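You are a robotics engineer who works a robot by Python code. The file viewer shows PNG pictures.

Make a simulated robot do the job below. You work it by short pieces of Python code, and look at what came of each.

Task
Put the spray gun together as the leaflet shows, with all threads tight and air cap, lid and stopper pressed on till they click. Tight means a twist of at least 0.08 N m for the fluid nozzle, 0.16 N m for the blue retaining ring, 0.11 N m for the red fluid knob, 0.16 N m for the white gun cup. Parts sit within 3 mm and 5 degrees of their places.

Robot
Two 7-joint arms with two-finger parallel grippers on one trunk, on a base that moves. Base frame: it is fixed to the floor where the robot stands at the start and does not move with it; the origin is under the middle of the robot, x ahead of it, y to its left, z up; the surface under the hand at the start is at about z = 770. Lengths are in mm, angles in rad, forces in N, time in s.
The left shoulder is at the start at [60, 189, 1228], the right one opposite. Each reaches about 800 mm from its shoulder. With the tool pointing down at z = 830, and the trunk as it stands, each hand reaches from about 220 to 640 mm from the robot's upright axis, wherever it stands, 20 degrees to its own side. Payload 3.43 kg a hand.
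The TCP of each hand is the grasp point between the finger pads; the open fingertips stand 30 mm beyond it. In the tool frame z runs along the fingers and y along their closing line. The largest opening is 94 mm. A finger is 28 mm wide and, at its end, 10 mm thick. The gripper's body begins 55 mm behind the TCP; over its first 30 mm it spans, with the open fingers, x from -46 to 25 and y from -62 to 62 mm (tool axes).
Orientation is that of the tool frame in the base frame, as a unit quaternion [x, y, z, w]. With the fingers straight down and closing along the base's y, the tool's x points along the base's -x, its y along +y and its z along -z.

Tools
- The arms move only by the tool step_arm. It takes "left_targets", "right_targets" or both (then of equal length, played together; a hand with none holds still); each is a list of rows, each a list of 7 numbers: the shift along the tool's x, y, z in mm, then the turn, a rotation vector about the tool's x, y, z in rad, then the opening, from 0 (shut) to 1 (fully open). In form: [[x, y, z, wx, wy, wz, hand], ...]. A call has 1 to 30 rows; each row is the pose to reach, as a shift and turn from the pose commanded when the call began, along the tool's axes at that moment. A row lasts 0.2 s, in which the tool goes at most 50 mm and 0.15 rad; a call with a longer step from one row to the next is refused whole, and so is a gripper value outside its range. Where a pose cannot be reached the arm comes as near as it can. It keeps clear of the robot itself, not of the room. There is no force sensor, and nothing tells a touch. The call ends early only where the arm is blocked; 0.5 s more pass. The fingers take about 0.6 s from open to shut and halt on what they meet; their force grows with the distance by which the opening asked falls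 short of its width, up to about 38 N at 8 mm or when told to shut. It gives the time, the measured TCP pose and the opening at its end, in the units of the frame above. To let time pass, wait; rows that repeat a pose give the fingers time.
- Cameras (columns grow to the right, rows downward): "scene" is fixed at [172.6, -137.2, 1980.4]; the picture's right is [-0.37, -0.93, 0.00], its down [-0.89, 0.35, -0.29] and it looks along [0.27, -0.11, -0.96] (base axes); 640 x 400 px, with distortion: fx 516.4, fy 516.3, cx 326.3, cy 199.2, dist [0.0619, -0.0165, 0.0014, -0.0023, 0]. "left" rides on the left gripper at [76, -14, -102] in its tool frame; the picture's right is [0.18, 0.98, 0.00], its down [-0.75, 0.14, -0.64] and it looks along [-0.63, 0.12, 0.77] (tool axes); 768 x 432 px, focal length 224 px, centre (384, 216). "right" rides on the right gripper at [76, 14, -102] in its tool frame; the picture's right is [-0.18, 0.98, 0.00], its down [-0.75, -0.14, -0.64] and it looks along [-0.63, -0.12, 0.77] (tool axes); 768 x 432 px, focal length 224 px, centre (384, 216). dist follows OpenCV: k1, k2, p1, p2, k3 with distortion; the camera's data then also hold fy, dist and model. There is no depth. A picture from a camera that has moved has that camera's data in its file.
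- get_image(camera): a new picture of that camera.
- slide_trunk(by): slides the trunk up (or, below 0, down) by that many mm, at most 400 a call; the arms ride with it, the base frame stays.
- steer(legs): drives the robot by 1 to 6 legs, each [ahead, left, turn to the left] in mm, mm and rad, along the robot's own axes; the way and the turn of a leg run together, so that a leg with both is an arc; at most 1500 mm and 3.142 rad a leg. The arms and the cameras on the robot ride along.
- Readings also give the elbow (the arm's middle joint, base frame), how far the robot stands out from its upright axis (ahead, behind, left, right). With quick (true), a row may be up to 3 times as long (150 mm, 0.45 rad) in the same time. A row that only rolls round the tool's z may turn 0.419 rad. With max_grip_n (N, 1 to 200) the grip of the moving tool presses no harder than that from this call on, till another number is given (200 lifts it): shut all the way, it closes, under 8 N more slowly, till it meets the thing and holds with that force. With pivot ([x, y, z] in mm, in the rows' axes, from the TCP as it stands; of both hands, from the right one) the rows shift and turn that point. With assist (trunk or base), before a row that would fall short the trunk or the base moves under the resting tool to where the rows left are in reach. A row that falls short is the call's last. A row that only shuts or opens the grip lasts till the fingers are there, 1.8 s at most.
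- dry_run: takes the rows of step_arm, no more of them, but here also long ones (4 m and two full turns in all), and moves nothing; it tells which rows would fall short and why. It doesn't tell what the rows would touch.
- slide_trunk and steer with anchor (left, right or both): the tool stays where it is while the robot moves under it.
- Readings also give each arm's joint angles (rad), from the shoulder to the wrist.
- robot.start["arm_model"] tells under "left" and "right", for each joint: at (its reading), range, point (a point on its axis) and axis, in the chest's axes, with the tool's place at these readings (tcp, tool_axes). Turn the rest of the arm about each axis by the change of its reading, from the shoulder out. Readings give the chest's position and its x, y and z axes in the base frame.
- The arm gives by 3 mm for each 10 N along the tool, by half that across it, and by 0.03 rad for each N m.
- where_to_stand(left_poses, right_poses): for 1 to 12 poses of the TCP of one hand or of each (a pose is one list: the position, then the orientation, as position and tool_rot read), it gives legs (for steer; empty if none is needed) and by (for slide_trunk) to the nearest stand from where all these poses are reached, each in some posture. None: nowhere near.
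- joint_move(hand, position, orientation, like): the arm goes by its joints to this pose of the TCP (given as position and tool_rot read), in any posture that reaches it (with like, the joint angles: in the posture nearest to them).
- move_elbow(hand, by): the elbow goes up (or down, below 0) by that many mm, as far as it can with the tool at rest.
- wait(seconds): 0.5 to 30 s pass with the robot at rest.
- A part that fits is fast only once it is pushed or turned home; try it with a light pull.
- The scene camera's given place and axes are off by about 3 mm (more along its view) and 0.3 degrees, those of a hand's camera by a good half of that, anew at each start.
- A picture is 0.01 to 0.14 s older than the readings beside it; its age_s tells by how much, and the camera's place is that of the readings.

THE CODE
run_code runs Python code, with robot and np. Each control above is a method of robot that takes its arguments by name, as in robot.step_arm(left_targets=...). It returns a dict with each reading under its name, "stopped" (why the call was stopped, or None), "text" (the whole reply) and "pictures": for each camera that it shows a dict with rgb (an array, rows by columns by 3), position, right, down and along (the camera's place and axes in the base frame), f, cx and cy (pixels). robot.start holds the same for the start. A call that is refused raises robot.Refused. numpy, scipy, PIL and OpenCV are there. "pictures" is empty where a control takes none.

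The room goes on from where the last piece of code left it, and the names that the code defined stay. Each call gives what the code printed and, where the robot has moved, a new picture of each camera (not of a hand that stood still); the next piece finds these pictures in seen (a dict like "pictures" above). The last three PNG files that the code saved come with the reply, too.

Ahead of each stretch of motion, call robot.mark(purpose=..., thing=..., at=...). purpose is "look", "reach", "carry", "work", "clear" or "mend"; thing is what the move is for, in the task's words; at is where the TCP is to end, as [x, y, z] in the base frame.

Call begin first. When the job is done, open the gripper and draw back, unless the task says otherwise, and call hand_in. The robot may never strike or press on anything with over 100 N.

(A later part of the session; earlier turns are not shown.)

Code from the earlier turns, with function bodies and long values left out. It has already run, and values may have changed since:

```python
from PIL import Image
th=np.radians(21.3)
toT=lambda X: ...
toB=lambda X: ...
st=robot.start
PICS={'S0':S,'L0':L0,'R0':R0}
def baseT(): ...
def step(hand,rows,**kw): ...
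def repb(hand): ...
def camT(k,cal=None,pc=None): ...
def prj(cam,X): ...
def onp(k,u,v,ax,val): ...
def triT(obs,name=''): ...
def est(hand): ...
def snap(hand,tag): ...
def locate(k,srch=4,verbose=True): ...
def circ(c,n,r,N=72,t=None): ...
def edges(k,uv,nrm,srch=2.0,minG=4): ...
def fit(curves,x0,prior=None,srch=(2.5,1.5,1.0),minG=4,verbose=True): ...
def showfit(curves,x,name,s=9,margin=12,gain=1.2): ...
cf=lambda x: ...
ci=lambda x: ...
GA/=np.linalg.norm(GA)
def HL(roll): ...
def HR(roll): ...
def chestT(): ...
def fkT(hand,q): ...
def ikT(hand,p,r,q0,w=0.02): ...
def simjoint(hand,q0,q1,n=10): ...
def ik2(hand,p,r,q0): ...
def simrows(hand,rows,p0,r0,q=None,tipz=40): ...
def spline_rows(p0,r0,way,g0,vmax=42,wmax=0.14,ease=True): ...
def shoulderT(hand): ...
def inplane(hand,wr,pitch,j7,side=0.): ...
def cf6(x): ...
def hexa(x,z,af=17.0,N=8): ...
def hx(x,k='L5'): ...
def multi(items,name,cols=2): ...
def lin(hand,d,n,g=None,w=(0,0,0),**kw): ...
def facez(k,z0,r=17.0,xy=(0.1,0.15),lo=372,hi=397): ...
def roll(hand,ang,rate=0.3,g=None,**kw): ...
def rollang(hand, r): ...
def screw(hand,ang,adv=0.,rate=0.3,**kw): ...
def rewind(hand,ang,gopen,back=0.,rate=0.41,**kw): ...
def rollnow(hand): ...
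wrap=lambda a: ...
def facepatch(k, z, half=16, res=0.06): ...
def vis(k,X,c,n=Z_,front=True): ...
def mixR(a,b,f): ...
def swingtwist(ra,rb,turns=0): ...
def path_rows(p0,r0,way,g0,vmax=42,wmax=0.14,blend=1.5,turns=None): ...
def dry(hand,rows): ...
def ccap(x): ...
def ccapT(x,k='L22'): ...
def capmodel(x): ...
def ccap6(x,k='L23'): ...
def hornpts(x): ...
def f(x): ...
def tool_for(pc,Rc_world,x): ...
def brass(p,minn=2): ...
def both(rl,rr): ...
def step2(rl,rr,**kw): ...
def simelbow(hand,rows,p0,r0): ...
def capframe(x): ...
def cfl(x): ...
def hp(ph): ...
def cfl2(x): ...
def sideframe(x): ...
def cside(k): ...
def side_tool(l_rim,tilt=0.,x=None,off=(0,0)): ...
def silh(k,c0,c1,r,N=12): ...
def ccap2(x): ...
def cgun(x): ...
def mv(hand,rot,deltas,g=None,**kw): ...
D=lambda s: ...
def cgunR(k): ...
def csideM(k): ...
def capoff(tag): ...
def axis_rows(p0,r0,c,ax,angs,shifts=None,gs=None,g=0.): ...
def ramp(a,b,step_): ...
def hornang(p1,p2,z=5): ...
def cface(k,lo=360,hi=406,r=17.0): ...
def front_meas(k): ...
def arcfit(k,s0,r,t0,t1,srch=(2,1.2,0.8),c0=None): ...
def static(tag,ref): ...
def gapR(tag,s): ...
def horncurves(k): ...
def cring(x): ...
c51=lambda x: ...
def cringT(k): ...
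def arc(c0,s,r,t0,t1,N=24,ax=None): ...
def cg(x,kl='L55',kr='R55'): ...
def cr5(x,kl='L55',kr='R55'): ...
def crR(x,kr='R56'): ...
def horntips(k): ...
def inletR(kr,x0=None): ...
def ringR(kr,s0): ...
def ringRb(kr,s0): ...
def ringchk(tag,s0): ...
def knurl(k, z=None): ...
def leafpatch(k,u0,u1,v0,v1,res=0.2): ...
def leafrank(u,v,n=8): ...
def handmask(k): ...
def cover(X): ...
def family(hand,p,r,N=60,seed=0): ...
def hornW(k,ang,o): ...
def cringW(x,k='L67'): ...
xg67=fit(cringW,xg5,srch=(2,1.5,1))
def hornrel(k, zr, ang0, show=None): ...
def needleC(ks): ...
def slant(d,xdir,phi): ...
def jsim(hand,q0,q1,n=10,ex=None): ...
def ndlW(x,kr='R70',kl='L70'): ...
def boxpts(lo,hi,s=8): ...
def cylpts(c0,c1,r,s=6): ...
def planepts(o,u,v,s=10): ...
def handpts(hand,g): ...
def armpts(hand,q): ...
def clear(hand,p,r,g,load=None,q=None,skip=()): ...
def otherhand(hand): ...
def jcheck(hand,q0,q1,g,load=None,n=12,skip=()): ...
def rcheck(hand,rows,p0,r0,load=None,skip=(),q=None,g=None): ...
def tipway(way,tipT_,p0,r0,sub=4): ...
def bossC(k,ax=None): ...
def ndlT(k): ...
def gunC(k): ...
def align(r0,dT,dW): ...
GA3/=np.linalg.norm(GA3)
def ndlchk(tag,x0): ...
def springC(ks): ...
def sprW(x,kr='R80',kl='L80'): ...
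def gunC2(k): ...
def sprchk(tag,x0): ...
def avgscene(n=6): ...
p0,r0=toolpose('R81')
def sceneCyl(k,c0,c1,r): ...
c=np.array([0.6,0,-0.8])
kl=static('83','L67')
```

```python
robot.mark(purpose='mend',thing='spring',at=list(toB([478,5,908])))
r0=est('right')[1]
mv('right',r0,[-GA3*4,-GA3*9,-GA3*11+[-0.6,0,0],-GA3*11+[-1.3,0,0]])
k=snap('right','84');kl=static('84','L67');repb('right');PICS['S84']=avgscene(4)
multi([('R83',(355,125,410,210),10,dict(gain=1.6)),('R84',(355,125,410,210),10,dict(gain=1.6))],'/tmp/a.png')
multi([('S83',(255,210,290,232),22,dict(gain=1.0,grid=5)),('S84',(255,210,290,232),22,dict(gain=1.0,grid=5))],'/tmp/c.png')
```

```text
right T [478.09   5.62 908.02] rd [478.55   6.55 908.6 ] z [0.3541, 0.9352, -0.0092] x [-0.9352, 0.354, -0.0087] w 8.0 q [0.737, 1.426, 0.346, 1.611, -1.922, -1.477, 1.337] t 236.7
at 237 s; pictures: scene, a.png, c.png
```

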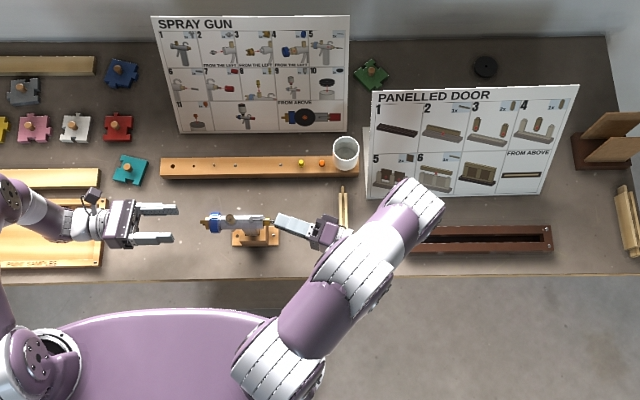

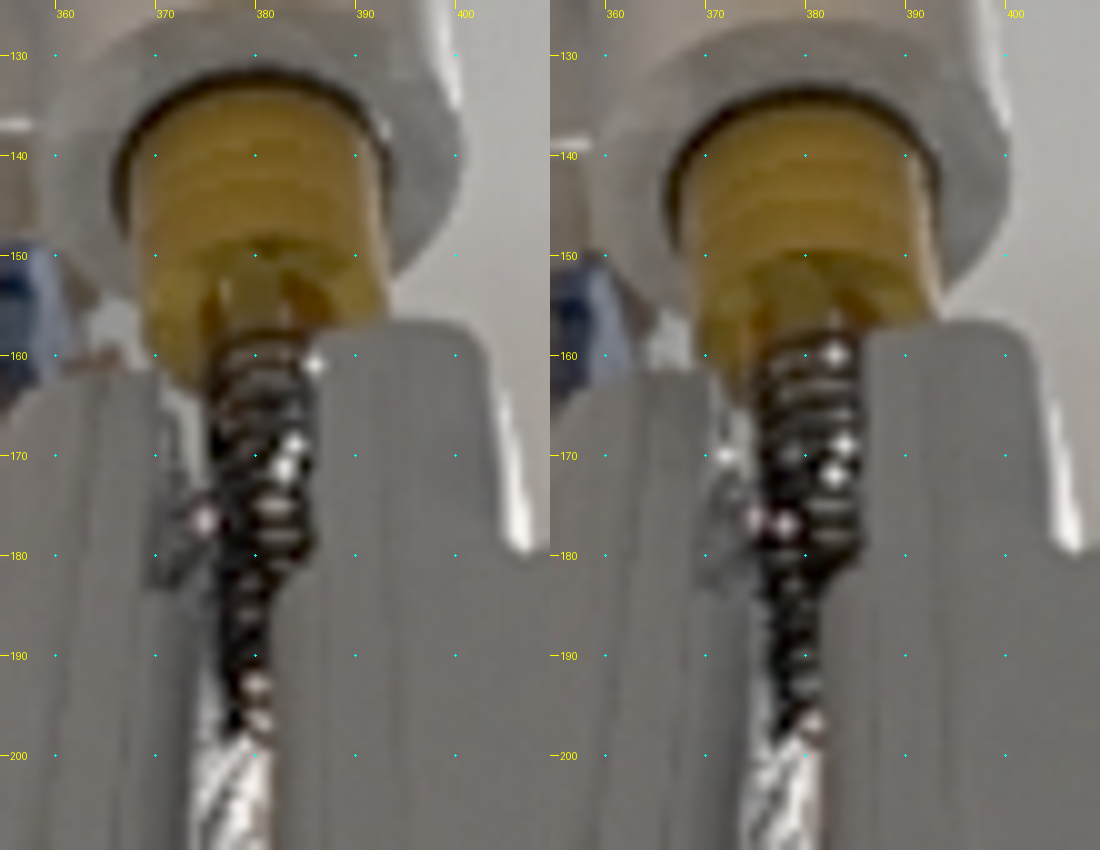

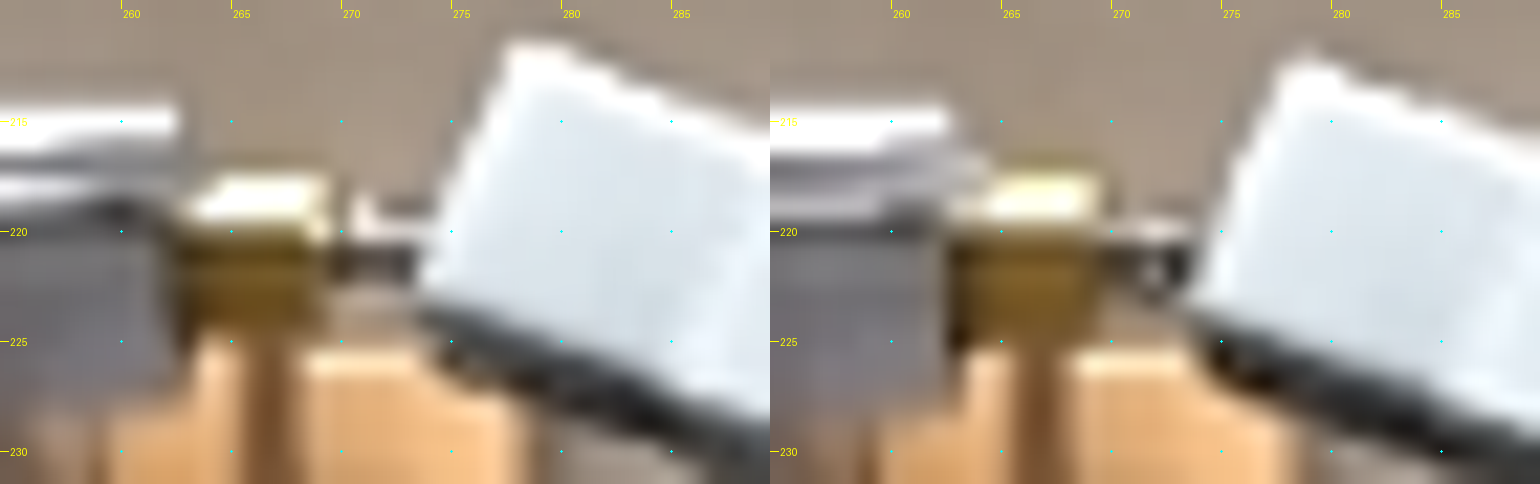

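```python
robot.mark(purpose='carry',thing='spring',at=list(toB([478,13,908])))
c=np.array([0,0,0.55])
mv('right',r0,[c+GA3*0.3,c+GA3*2,c+GA3*4.5,c+GA3*7])
k=snap('right','85');kl=static('85','L67');repb('right');PICS['S85']=avgscene(4)
multi([('R84',(355,125,410,210),10,dict(gain=1.6)),('R85',(355,125,410,210),10,dict(gain=1.6))],'/tmp/a.png')
multi([('S84',(255,210,290,232),22,dict(gain=1.0,grid=5)),('S85',(255,210,290,232),22,dict(gain=1.0,grid=5))],'/tmp/c.png')
```

```text
right T [478.52  10.84 910.36] rd [478.87  12.99 909.  ] z [0.354, 0.9352, -0.0099] x [-0.9353, 0.3539, -0.0062] w 8.0 q [0.717, 1.421, 0.354, 1.621, -1.902, -1.477, 1.323] t 237.9
at 238 s; pictures: scene, right, a.png, c.png
```

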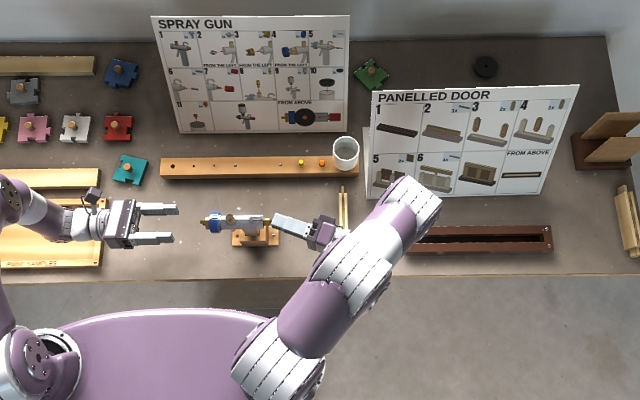

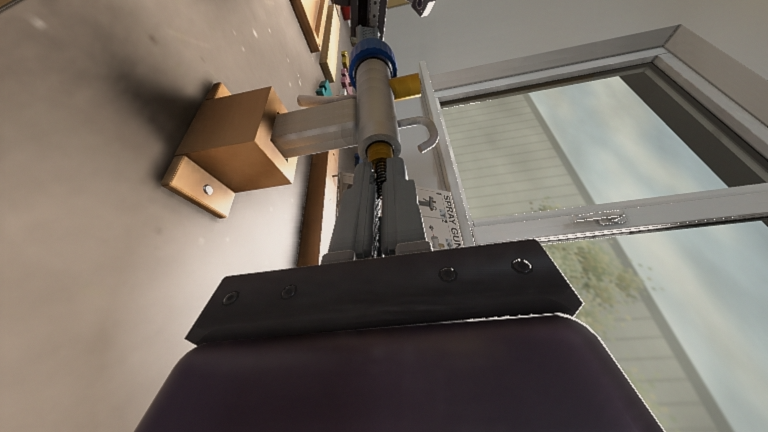

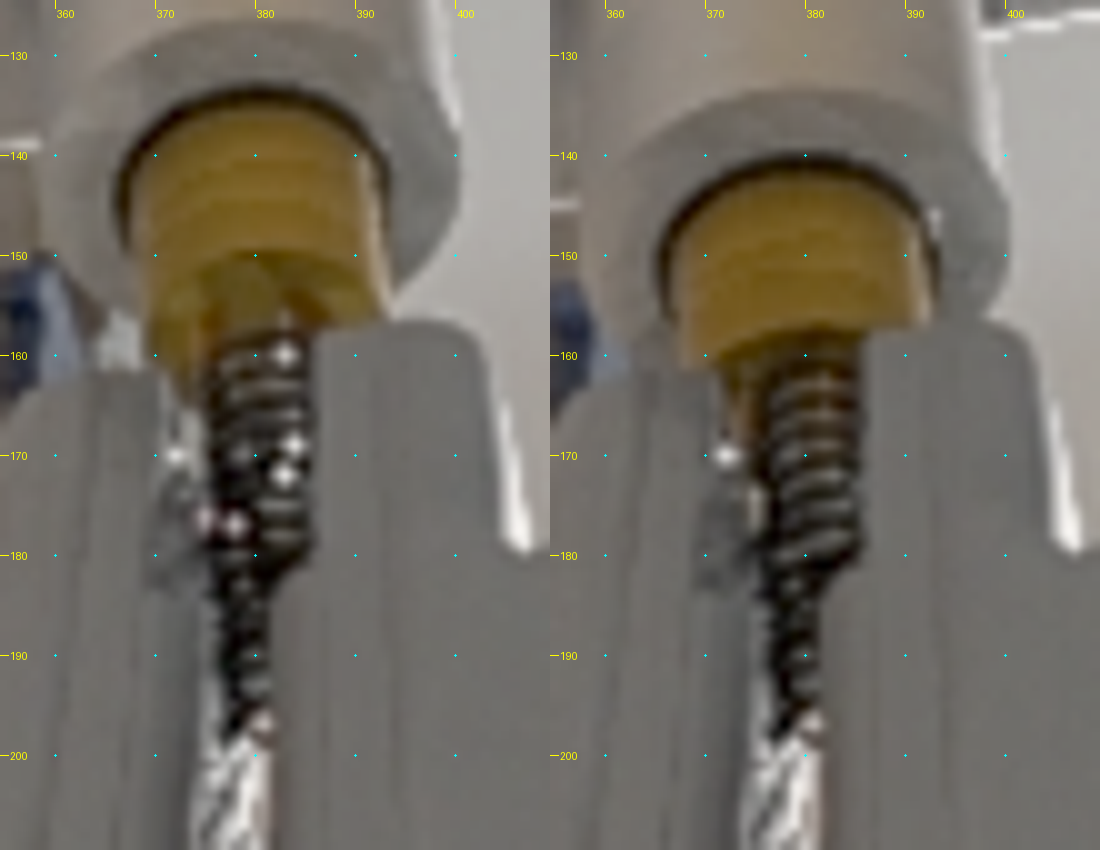

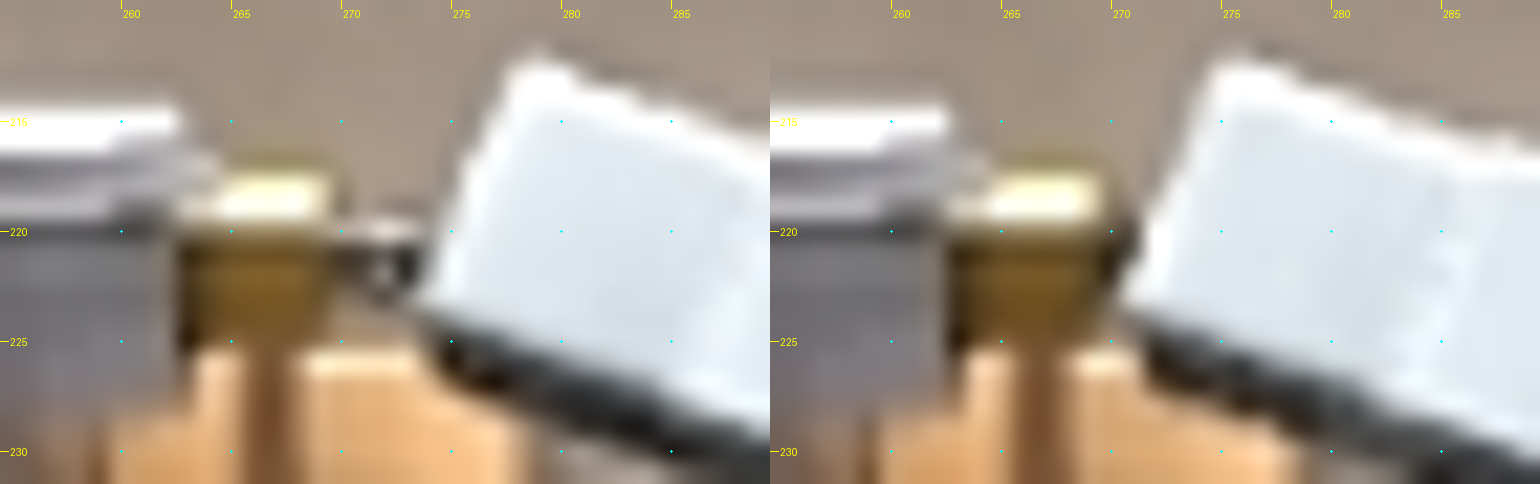

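```python
r0=est('right')[1];dT=r0.T@GA3
robot.mark(purpose='work',thing='spring',at=list(toB([478,12,908])))
dn=r0.T@np.array([0,0,-0.3])
rows=[[0,0,0,0,0,0,0.16]]+[[*map(float,-dT*s+dn),0,0,0,0.16] for s in (4,10,13)]+[[*map(float,-dT*13+dn),0,0,0,0.0]]
step('right',rows)
k=snap('right','86');repb('right')
mv('right',r0,[GA3*s for s in (2.5,6,9,11,12.5)])
k=snap('right','87');kl=static('87','L67');repb('right');PICS['S87']=avgscene(4)
multi([('R86',(355,125,410,210),10,dict(gain=1.6)),('R87',(355,125,410,210),10,dict(gain=1.6))],'/tmp/a.png')
multi([('S85',(255,210,290,232),22,dict(gain=1.0,grid=5)),('S87',(255,210,290,232),22,dict(gain=1.0,grid=5))],'/tmp/c.png')
```

```text
right T [478.05   0.94 908.33] rd [476.97   0.59 907.7 ] z [0.352, 0.936, -0.0079] x [-0.936, 0.352, -0.0032] w 8.1 q [0.752, 1.428, 0.339, 1.6, -1.939, -1.478, 1.358] t 240.3
right T [477.99  11.15 908.8 ] rd [478.01  11.05 907.7 ] z [0.3521, 0.9359, -0.0096] x [-0.9359, 0.3521, -0.0024] w 8.1 q [0.721, 1.422, 0.353, 1.616, -1.906, -1.477, 1.332] t 241.5
at 242 s; pictures: scene, a.png, c.png
```

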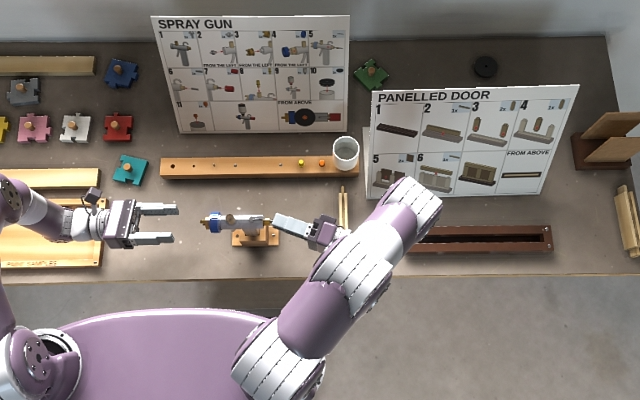

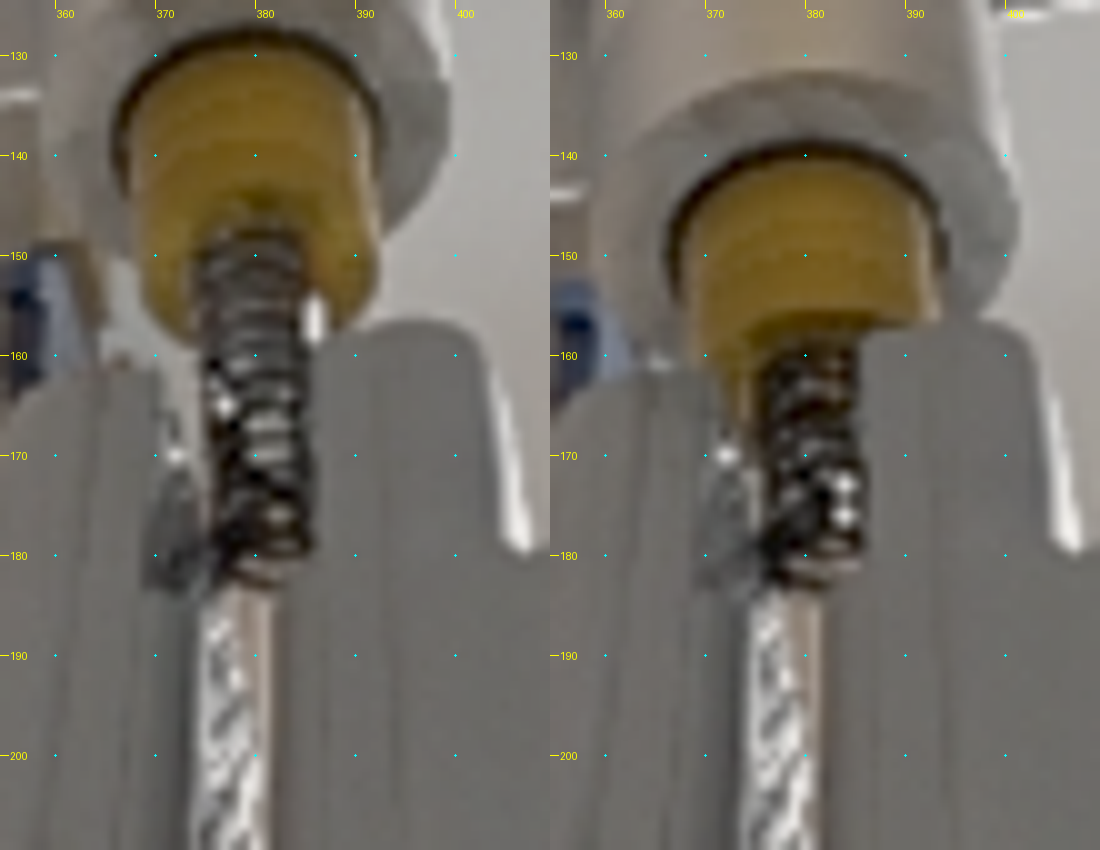

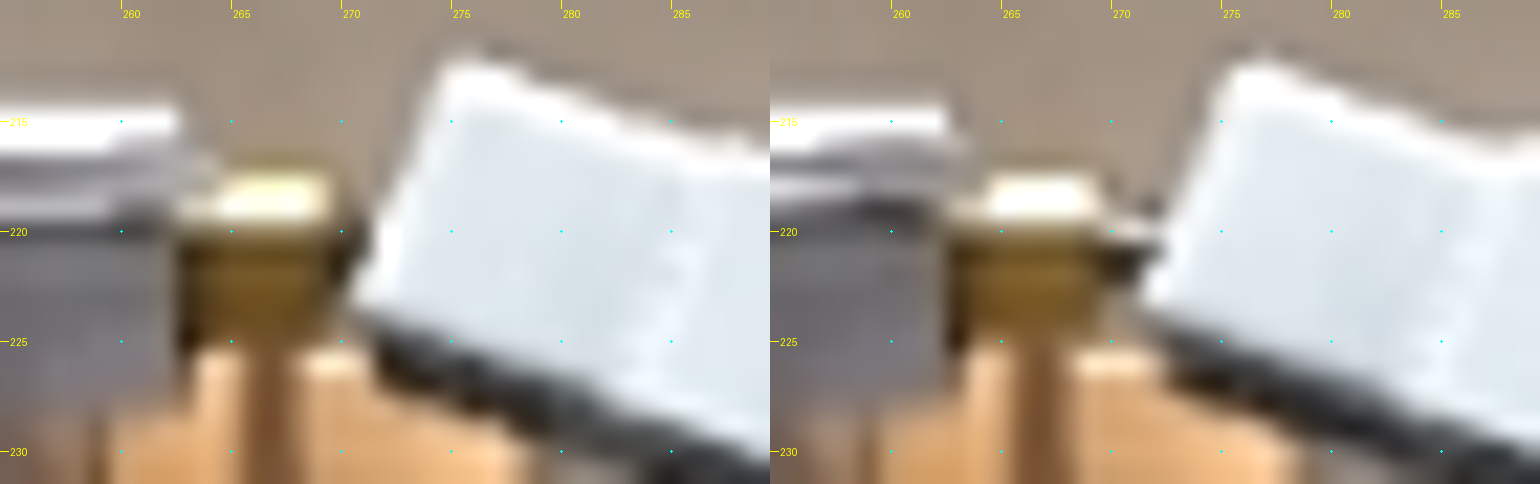

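```python
p0,r0=est('right');dT=r0.T@GA3
robot.mark(purpose='clear',thing='spring',at=list(toB(p0-GA3*45)))
rows=[[*map(float,-dT*1.5),0,0,0,0.0],[*map(float,-dT*1.5),0,0,0,0.2]]+[[*map(float,-dT*s),0,0,0,g] for s,g in ((7,0.22),(20,0.27),(36,0.34),(45,0.4))]
step('right',rows)
k=snap('right','88');locate(k);kl=static('88','L67');repb('right');PICS['S88']=avgscene(4)
xg88=fit(gunC2(k),[485.5,49,908.3,-0.02,-0.016,104],prior=[2,0.05,2,0.003,0.03,3],srch=(3,1.5,1),minG=3)
multi([(k,(350,90,410,160),12,dict(gain=1.5,pts=prj(k,np.vstack([circ(xg88[:3]-GA3*s,GA3,4,12) for s in (0,14)])))),('S88',(255,210,290,232),22,dict(gain=1.0,grid=5))],'/tmp/a.png')
Image.fromarray(np.vstack([np.hstack([PICS[k]['rgb'] for k in ks]) for ks in (('L55','L66'),('L59','L88'))])).save('/tmp/c.png')
```

```text
R88 no specks
right T [478.29 -33.32 908.16] rd [478.96 -33.22 907.9 ] z [0.3524, 0.9358, -0.0099] x [-0.9358, 0.3524, -0.0035] w 38.0 q [0.833, 1.438, 0.304, 1.545, -2.025, -1.497, 1.436] t 243.3
fit [485.48  49.01 907.12  -0.02  -0.02 106.26] n [30, 21, 52, 24, 8, 26] rms px 0.37 sd [0.07 0.05 0.05 0.   0.   0.64]
at 243 s; pictures: scene, right, a.png, c.png
```

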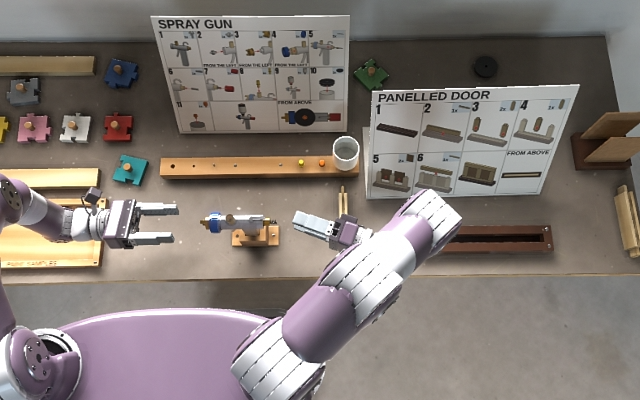

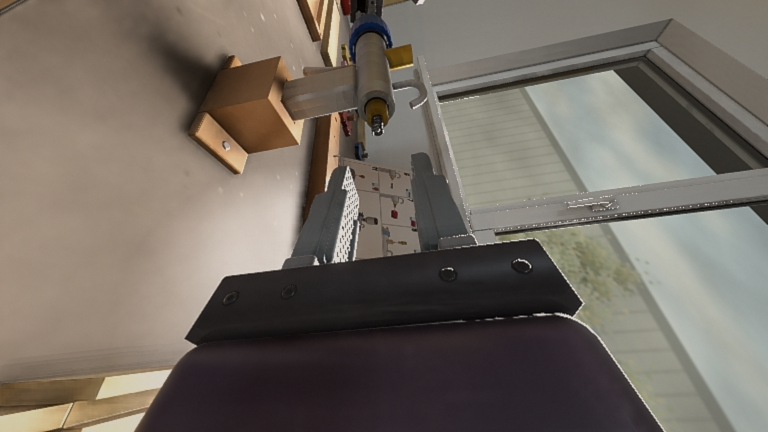

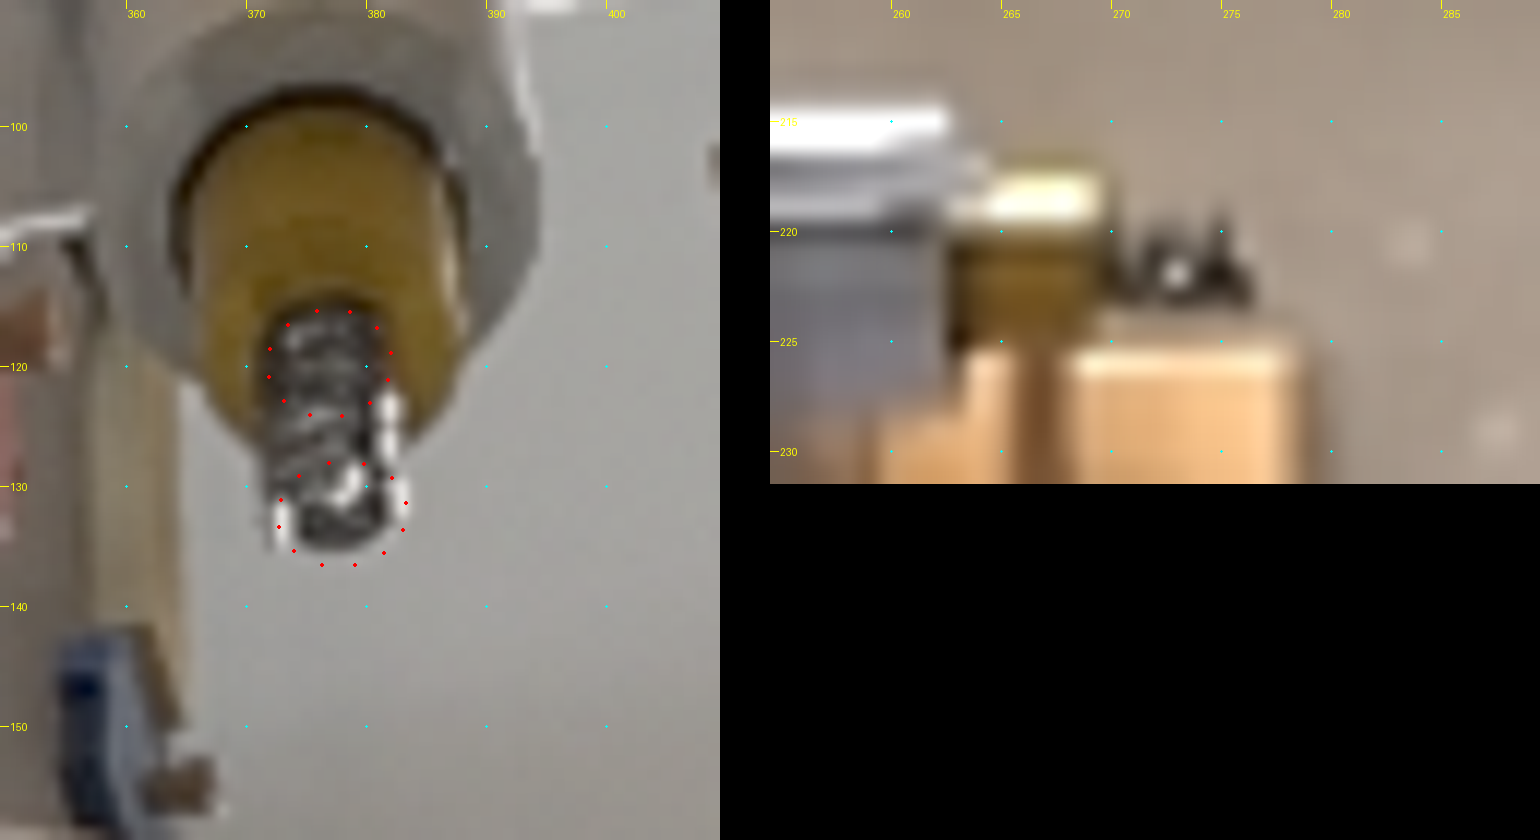

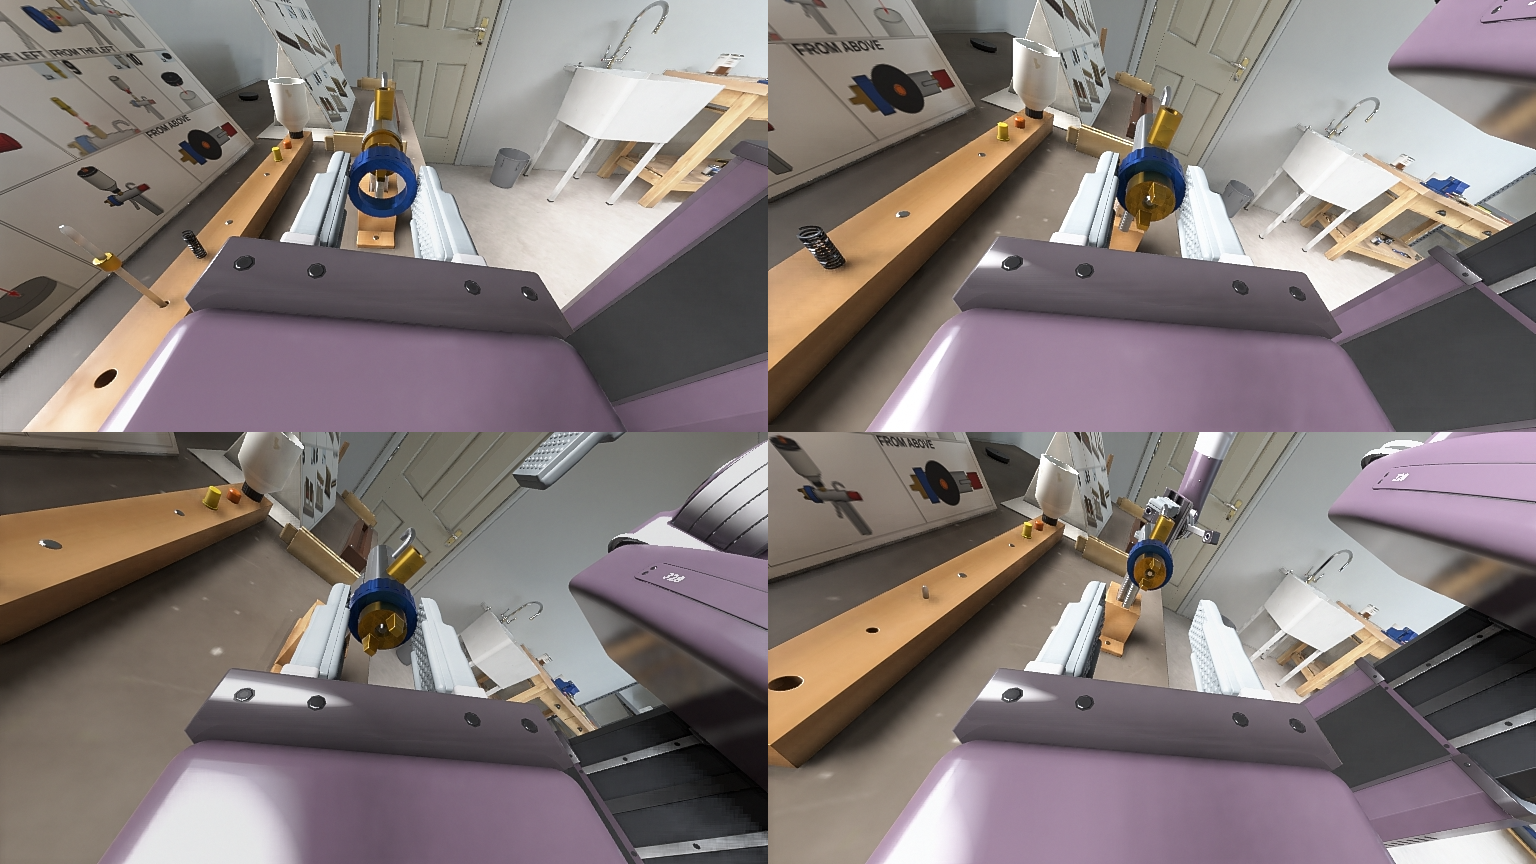

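```python
multi([('L66',(600,220,768,380),4.5,dict(gain=1.5,grid=20)),('L67',(560,200,768,410),3.6,dict(gain=1.5,grid=20))],'/tmp/a.png')
print(baseT(),chestT()[0],st['stands out'])
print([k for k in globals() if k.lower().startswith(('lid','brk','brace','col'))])
ks=['R30','R31','R32','R33','R28','R29']
Image.fromarray(np.vstack([np.hstack([PICS[k]['rgb'] for k in ks[i:i+2]]) for i in (0,2,4)])).save('/tmp/c.png')
for k in ks: print(k,camT(k)[0],toT([*PICS[k]['st']['robot x, y, heading'][:2],0]),PICS[k]['st']['robot x, y, heading'][2]+th,PICS[k]['st']['chest position'][2])
```

```text
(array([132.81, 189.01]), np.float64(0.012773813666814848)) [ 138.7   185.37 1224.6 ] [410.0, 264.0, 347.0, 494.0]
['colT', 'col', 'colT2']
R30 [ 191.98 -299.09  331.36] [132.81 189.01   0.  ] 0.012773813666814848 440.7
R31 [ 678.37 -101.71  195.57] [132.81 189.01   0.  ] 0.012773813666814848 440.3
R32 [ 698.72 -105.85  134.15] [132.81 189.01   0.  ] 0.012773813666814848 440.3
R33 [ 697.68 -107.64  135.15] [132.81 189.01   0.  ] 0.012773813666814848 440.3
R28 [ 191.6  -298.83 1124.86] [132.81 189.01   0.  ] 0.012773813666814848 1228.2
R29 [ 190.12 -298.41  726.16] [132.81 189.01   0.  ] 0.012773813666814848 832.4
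at 243 s; pictures: a.png, c.png
```

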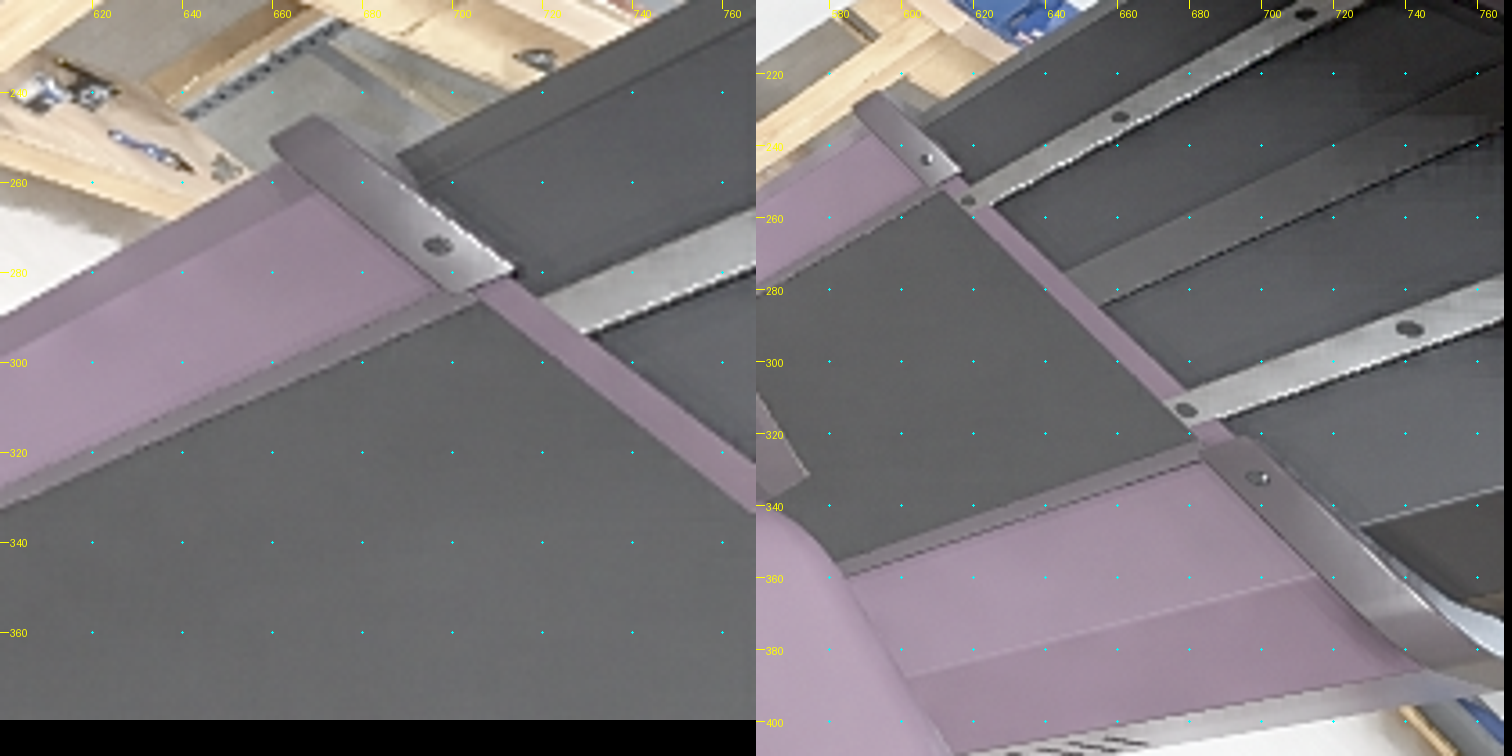

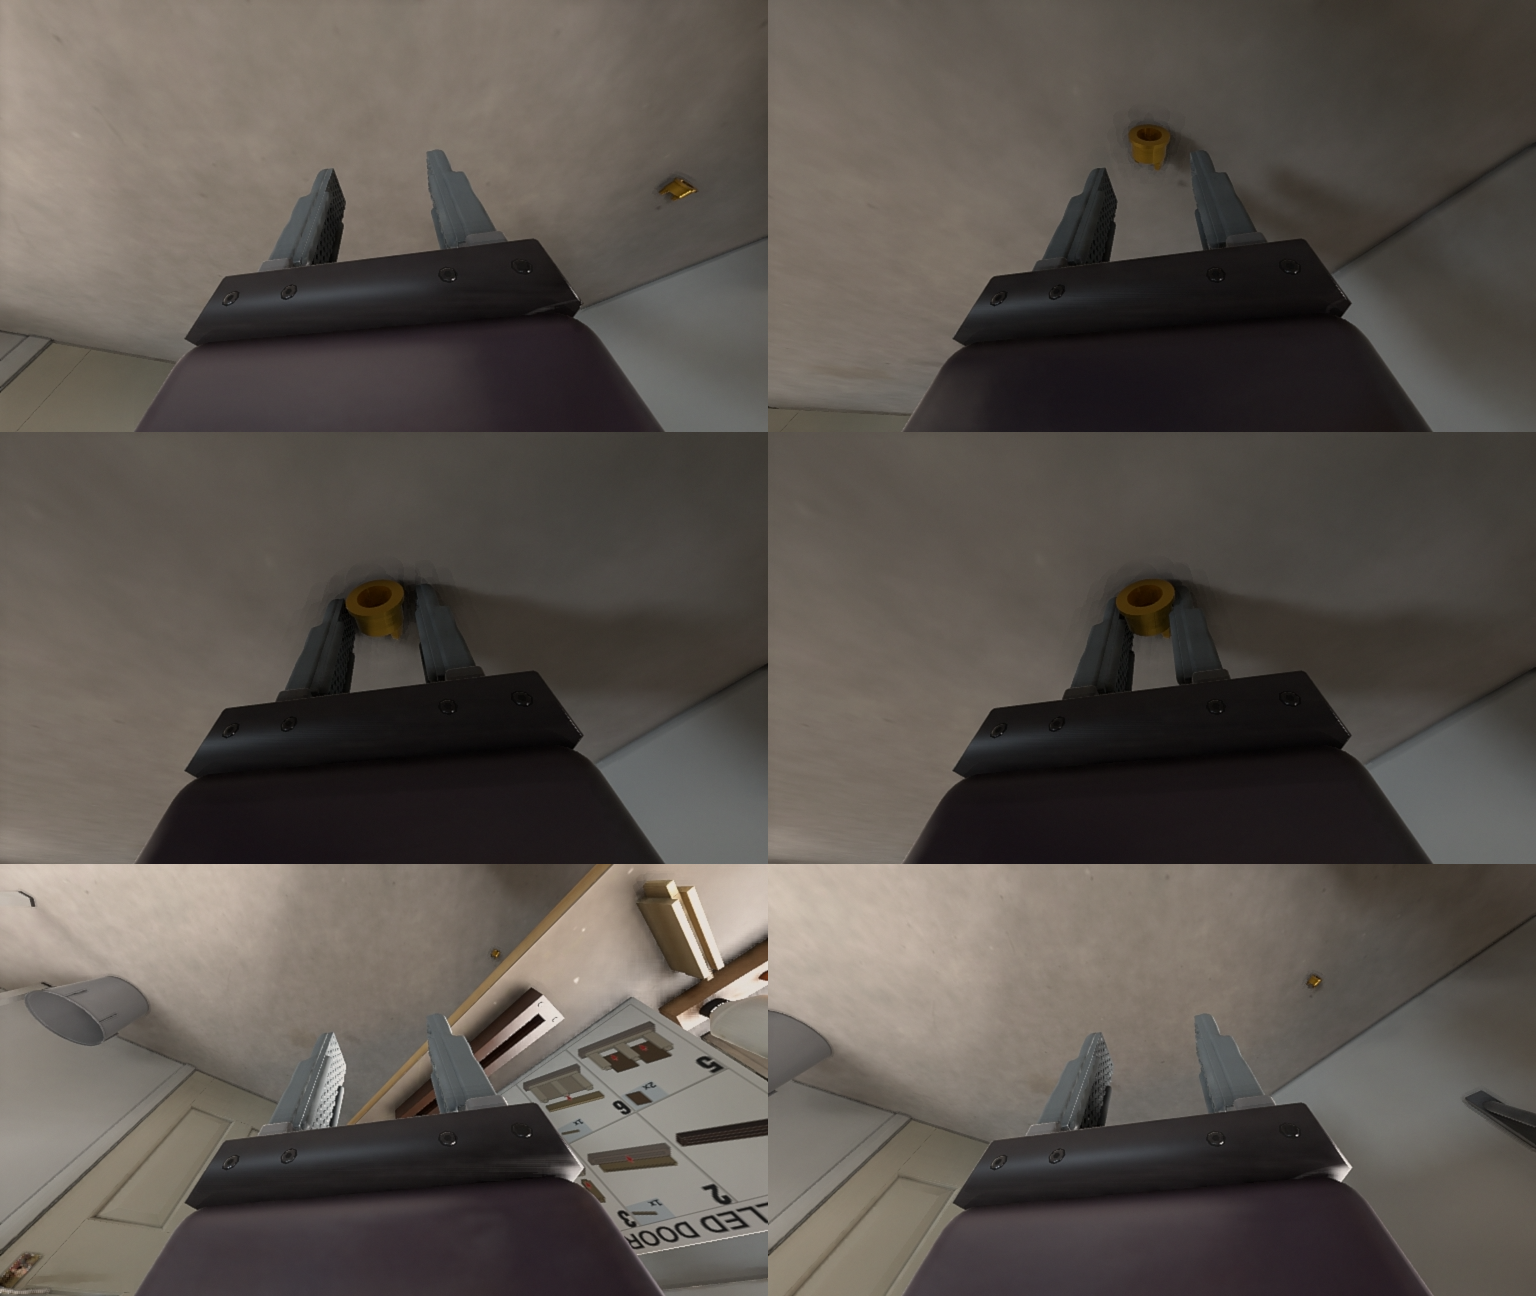

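```python
triT([('L66',697,274),('L67',607,243.7)],'column screw')
triT([('L66',661,251),('L67',588,230)],'column corner')
triT([('L66',621,68),('L67',562,81),('L59',569,152)],'chest corner')
print(onp('L67',699,332.5,2,triT([('L66',697,274),('L67',607,243.7)])[2]))
o,C=chestT()
for h in ('left','right'):
    print(h,np.round(fkT(h,np.array(st[h+'_joint angles']))[2]).tolist())
# lid from the scene camera and the left camera
multi([('S88',(465,48,505,86),14,dict(gain=2.2,grid=5)),('L66',(195,30,235,60),14,dict(gain=2.2,grid=5)),('L55',(232,85,266,108),16,dict(gain=2.2,grid=5)),('L67',(212,10,250,38),14,dict(gain=2.2,grid=5))],'/tmp/a.png')
ims=[leafpatch(k,335,425,90,190,0.18) for _,k in leafrank(380,140,3)]+[leafpatch(k,-4,86,0,100,0.18) for _,k in leafrank(42,50,3)]
Image.fromarray(np.vstack([np.hstack(ims[:3]),np.hstack(ims[3:6])])).save('/tmp/b.png')
```

```text
column screw [ 45.6  111.49 900.65] res [-0.05  0.06  0.08 -0.07]
column corner [ 26.35  59.52 892.14] res [-0.09  0.1   0.13 -0.11]
chest corner [ 251.22  -12.55 1046.14] res [ 0.4  -0.72 -0.37  0.5  -0.47  0.32]
 [ 45.6  111.49 900.65] res [-0.05  0.06  0.08 -0.07]
[ 48.55 259.45 900.65]
left [[192.0, 376.0, 1126.0], [192.0, 377.0, 1226.0], [330.0, 429.0, 1285.0], [446.0, 473.0, 1180.0], [479.0, 486.0, 1093.0], [479.0, 486.0, 910.0], [480.0, 416.0, 910.0]]
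right [[197.0, -1.0, 1127.0], [197.0, -1.0, 1227.0], [304.0, -116.0, 1248.0], [406.0, -227.0, 1187.0], [421.0, -243.0, 1096.0], [403.0, -223.0, 914.0], [428.0, -158.0, 913.0]]
at 243 s; pictures: a.png, b.png
```

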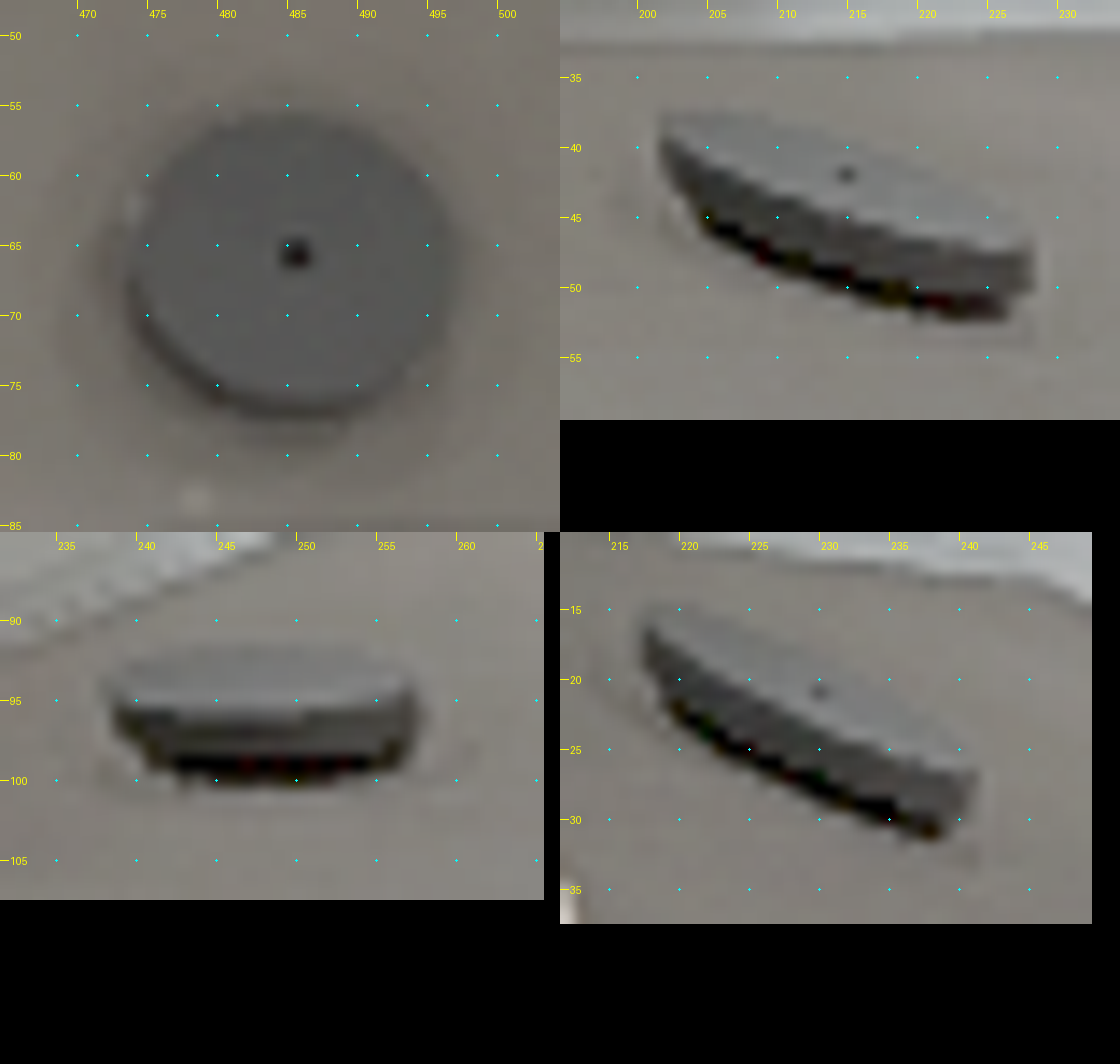

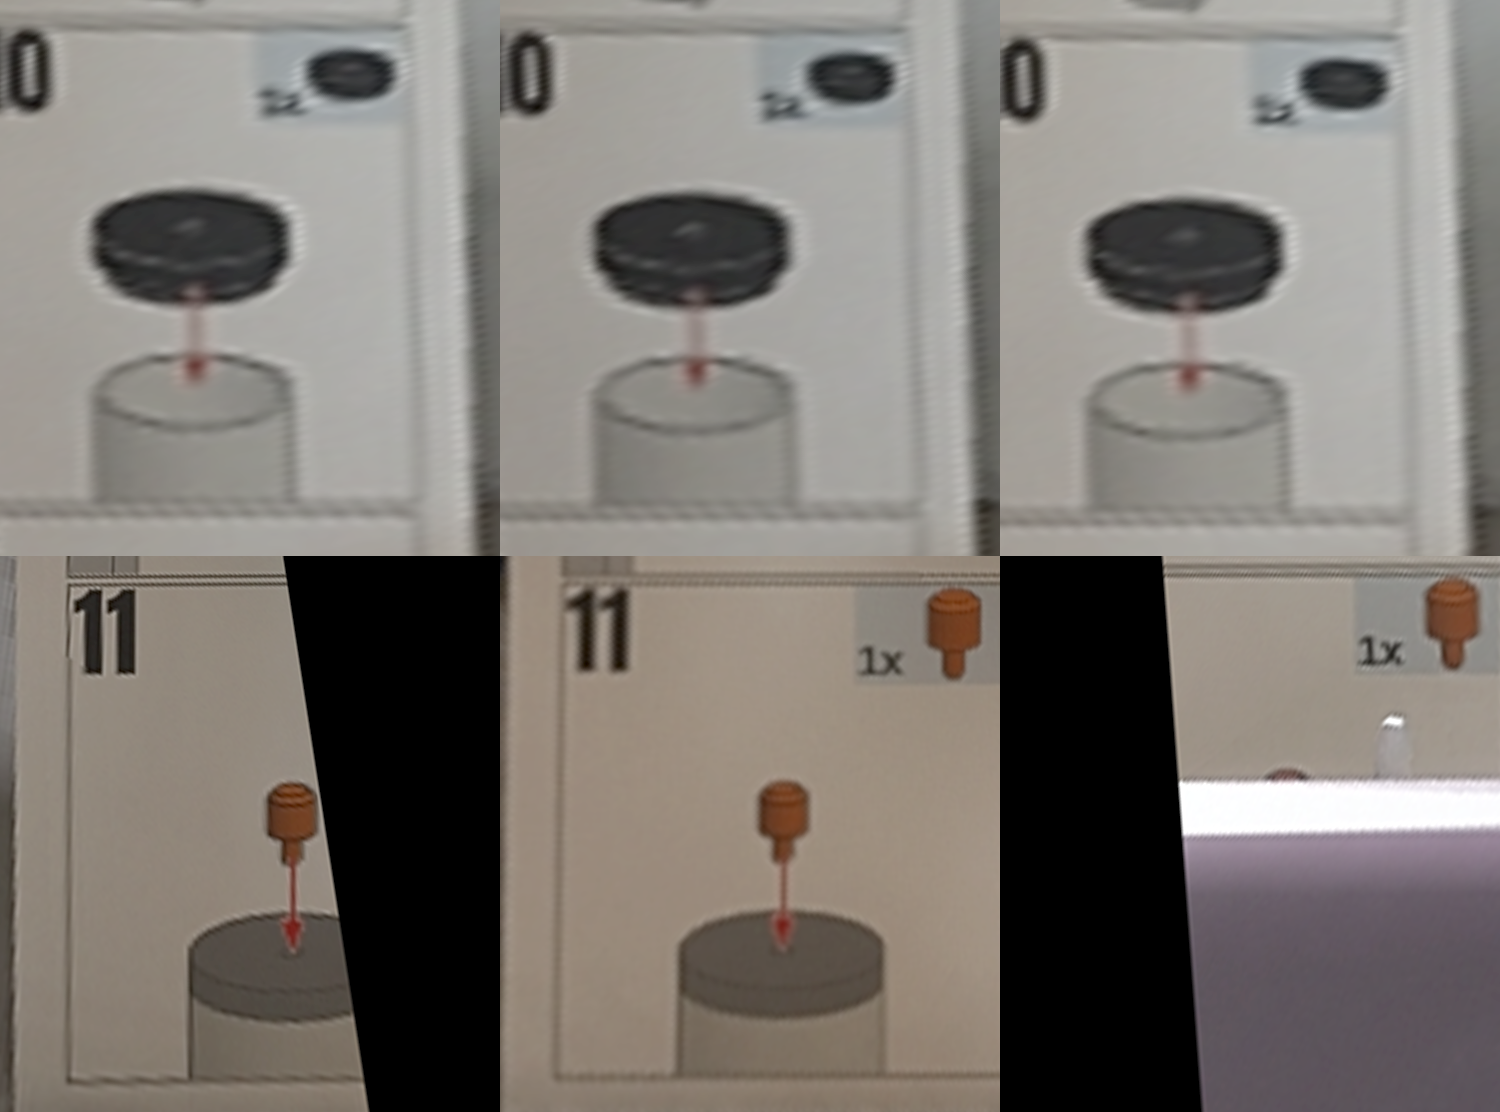

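```python
multi([('R71',(380,0,768,260),2.0,dict(gain=1.2,grid=20)),('L58',(0,0,388,260),2.0,dict(gain=1.2,grid=20)),('R88',(380,0,768,260),2.0,dict(gain=1.2,grid=20)),('L28',(0,0,388,260),2.0,dict(gain=1.2,grid=20))],'/tmp/a.png')
Lc=triT([('S88',485.6,65.7),('L66',215,42),('L67',230,21)],'lid hole')
for k,u,v in (('S88',497.3,66),('S88',474.3,66)): print(onp(k,u,v,2,Lc[2]))
print('bin',onp('L55',502,186,2,0),onp('L55',513,151,2,300))
print('door bottom',onp('L55',420,163,2,0),onp('L55',455,165,2,0))
```

```text
lid hole [ 931.53 -492.66  786.47] res [ 0.01  0.01 -0.07  0.35  0.12 -0.36]
[ 930.22 -522.75  786.47]
[ 931.11 -463.32  786.47]
bin [ -601.82 -1318.62     0.  ] [ -585.07 -1361.34   300.  ]
door bottom [   74.27 -1660.79     0.  ] [ -272.28 -1664.2      0.  ]
at 243 s; pictures: a.png
```

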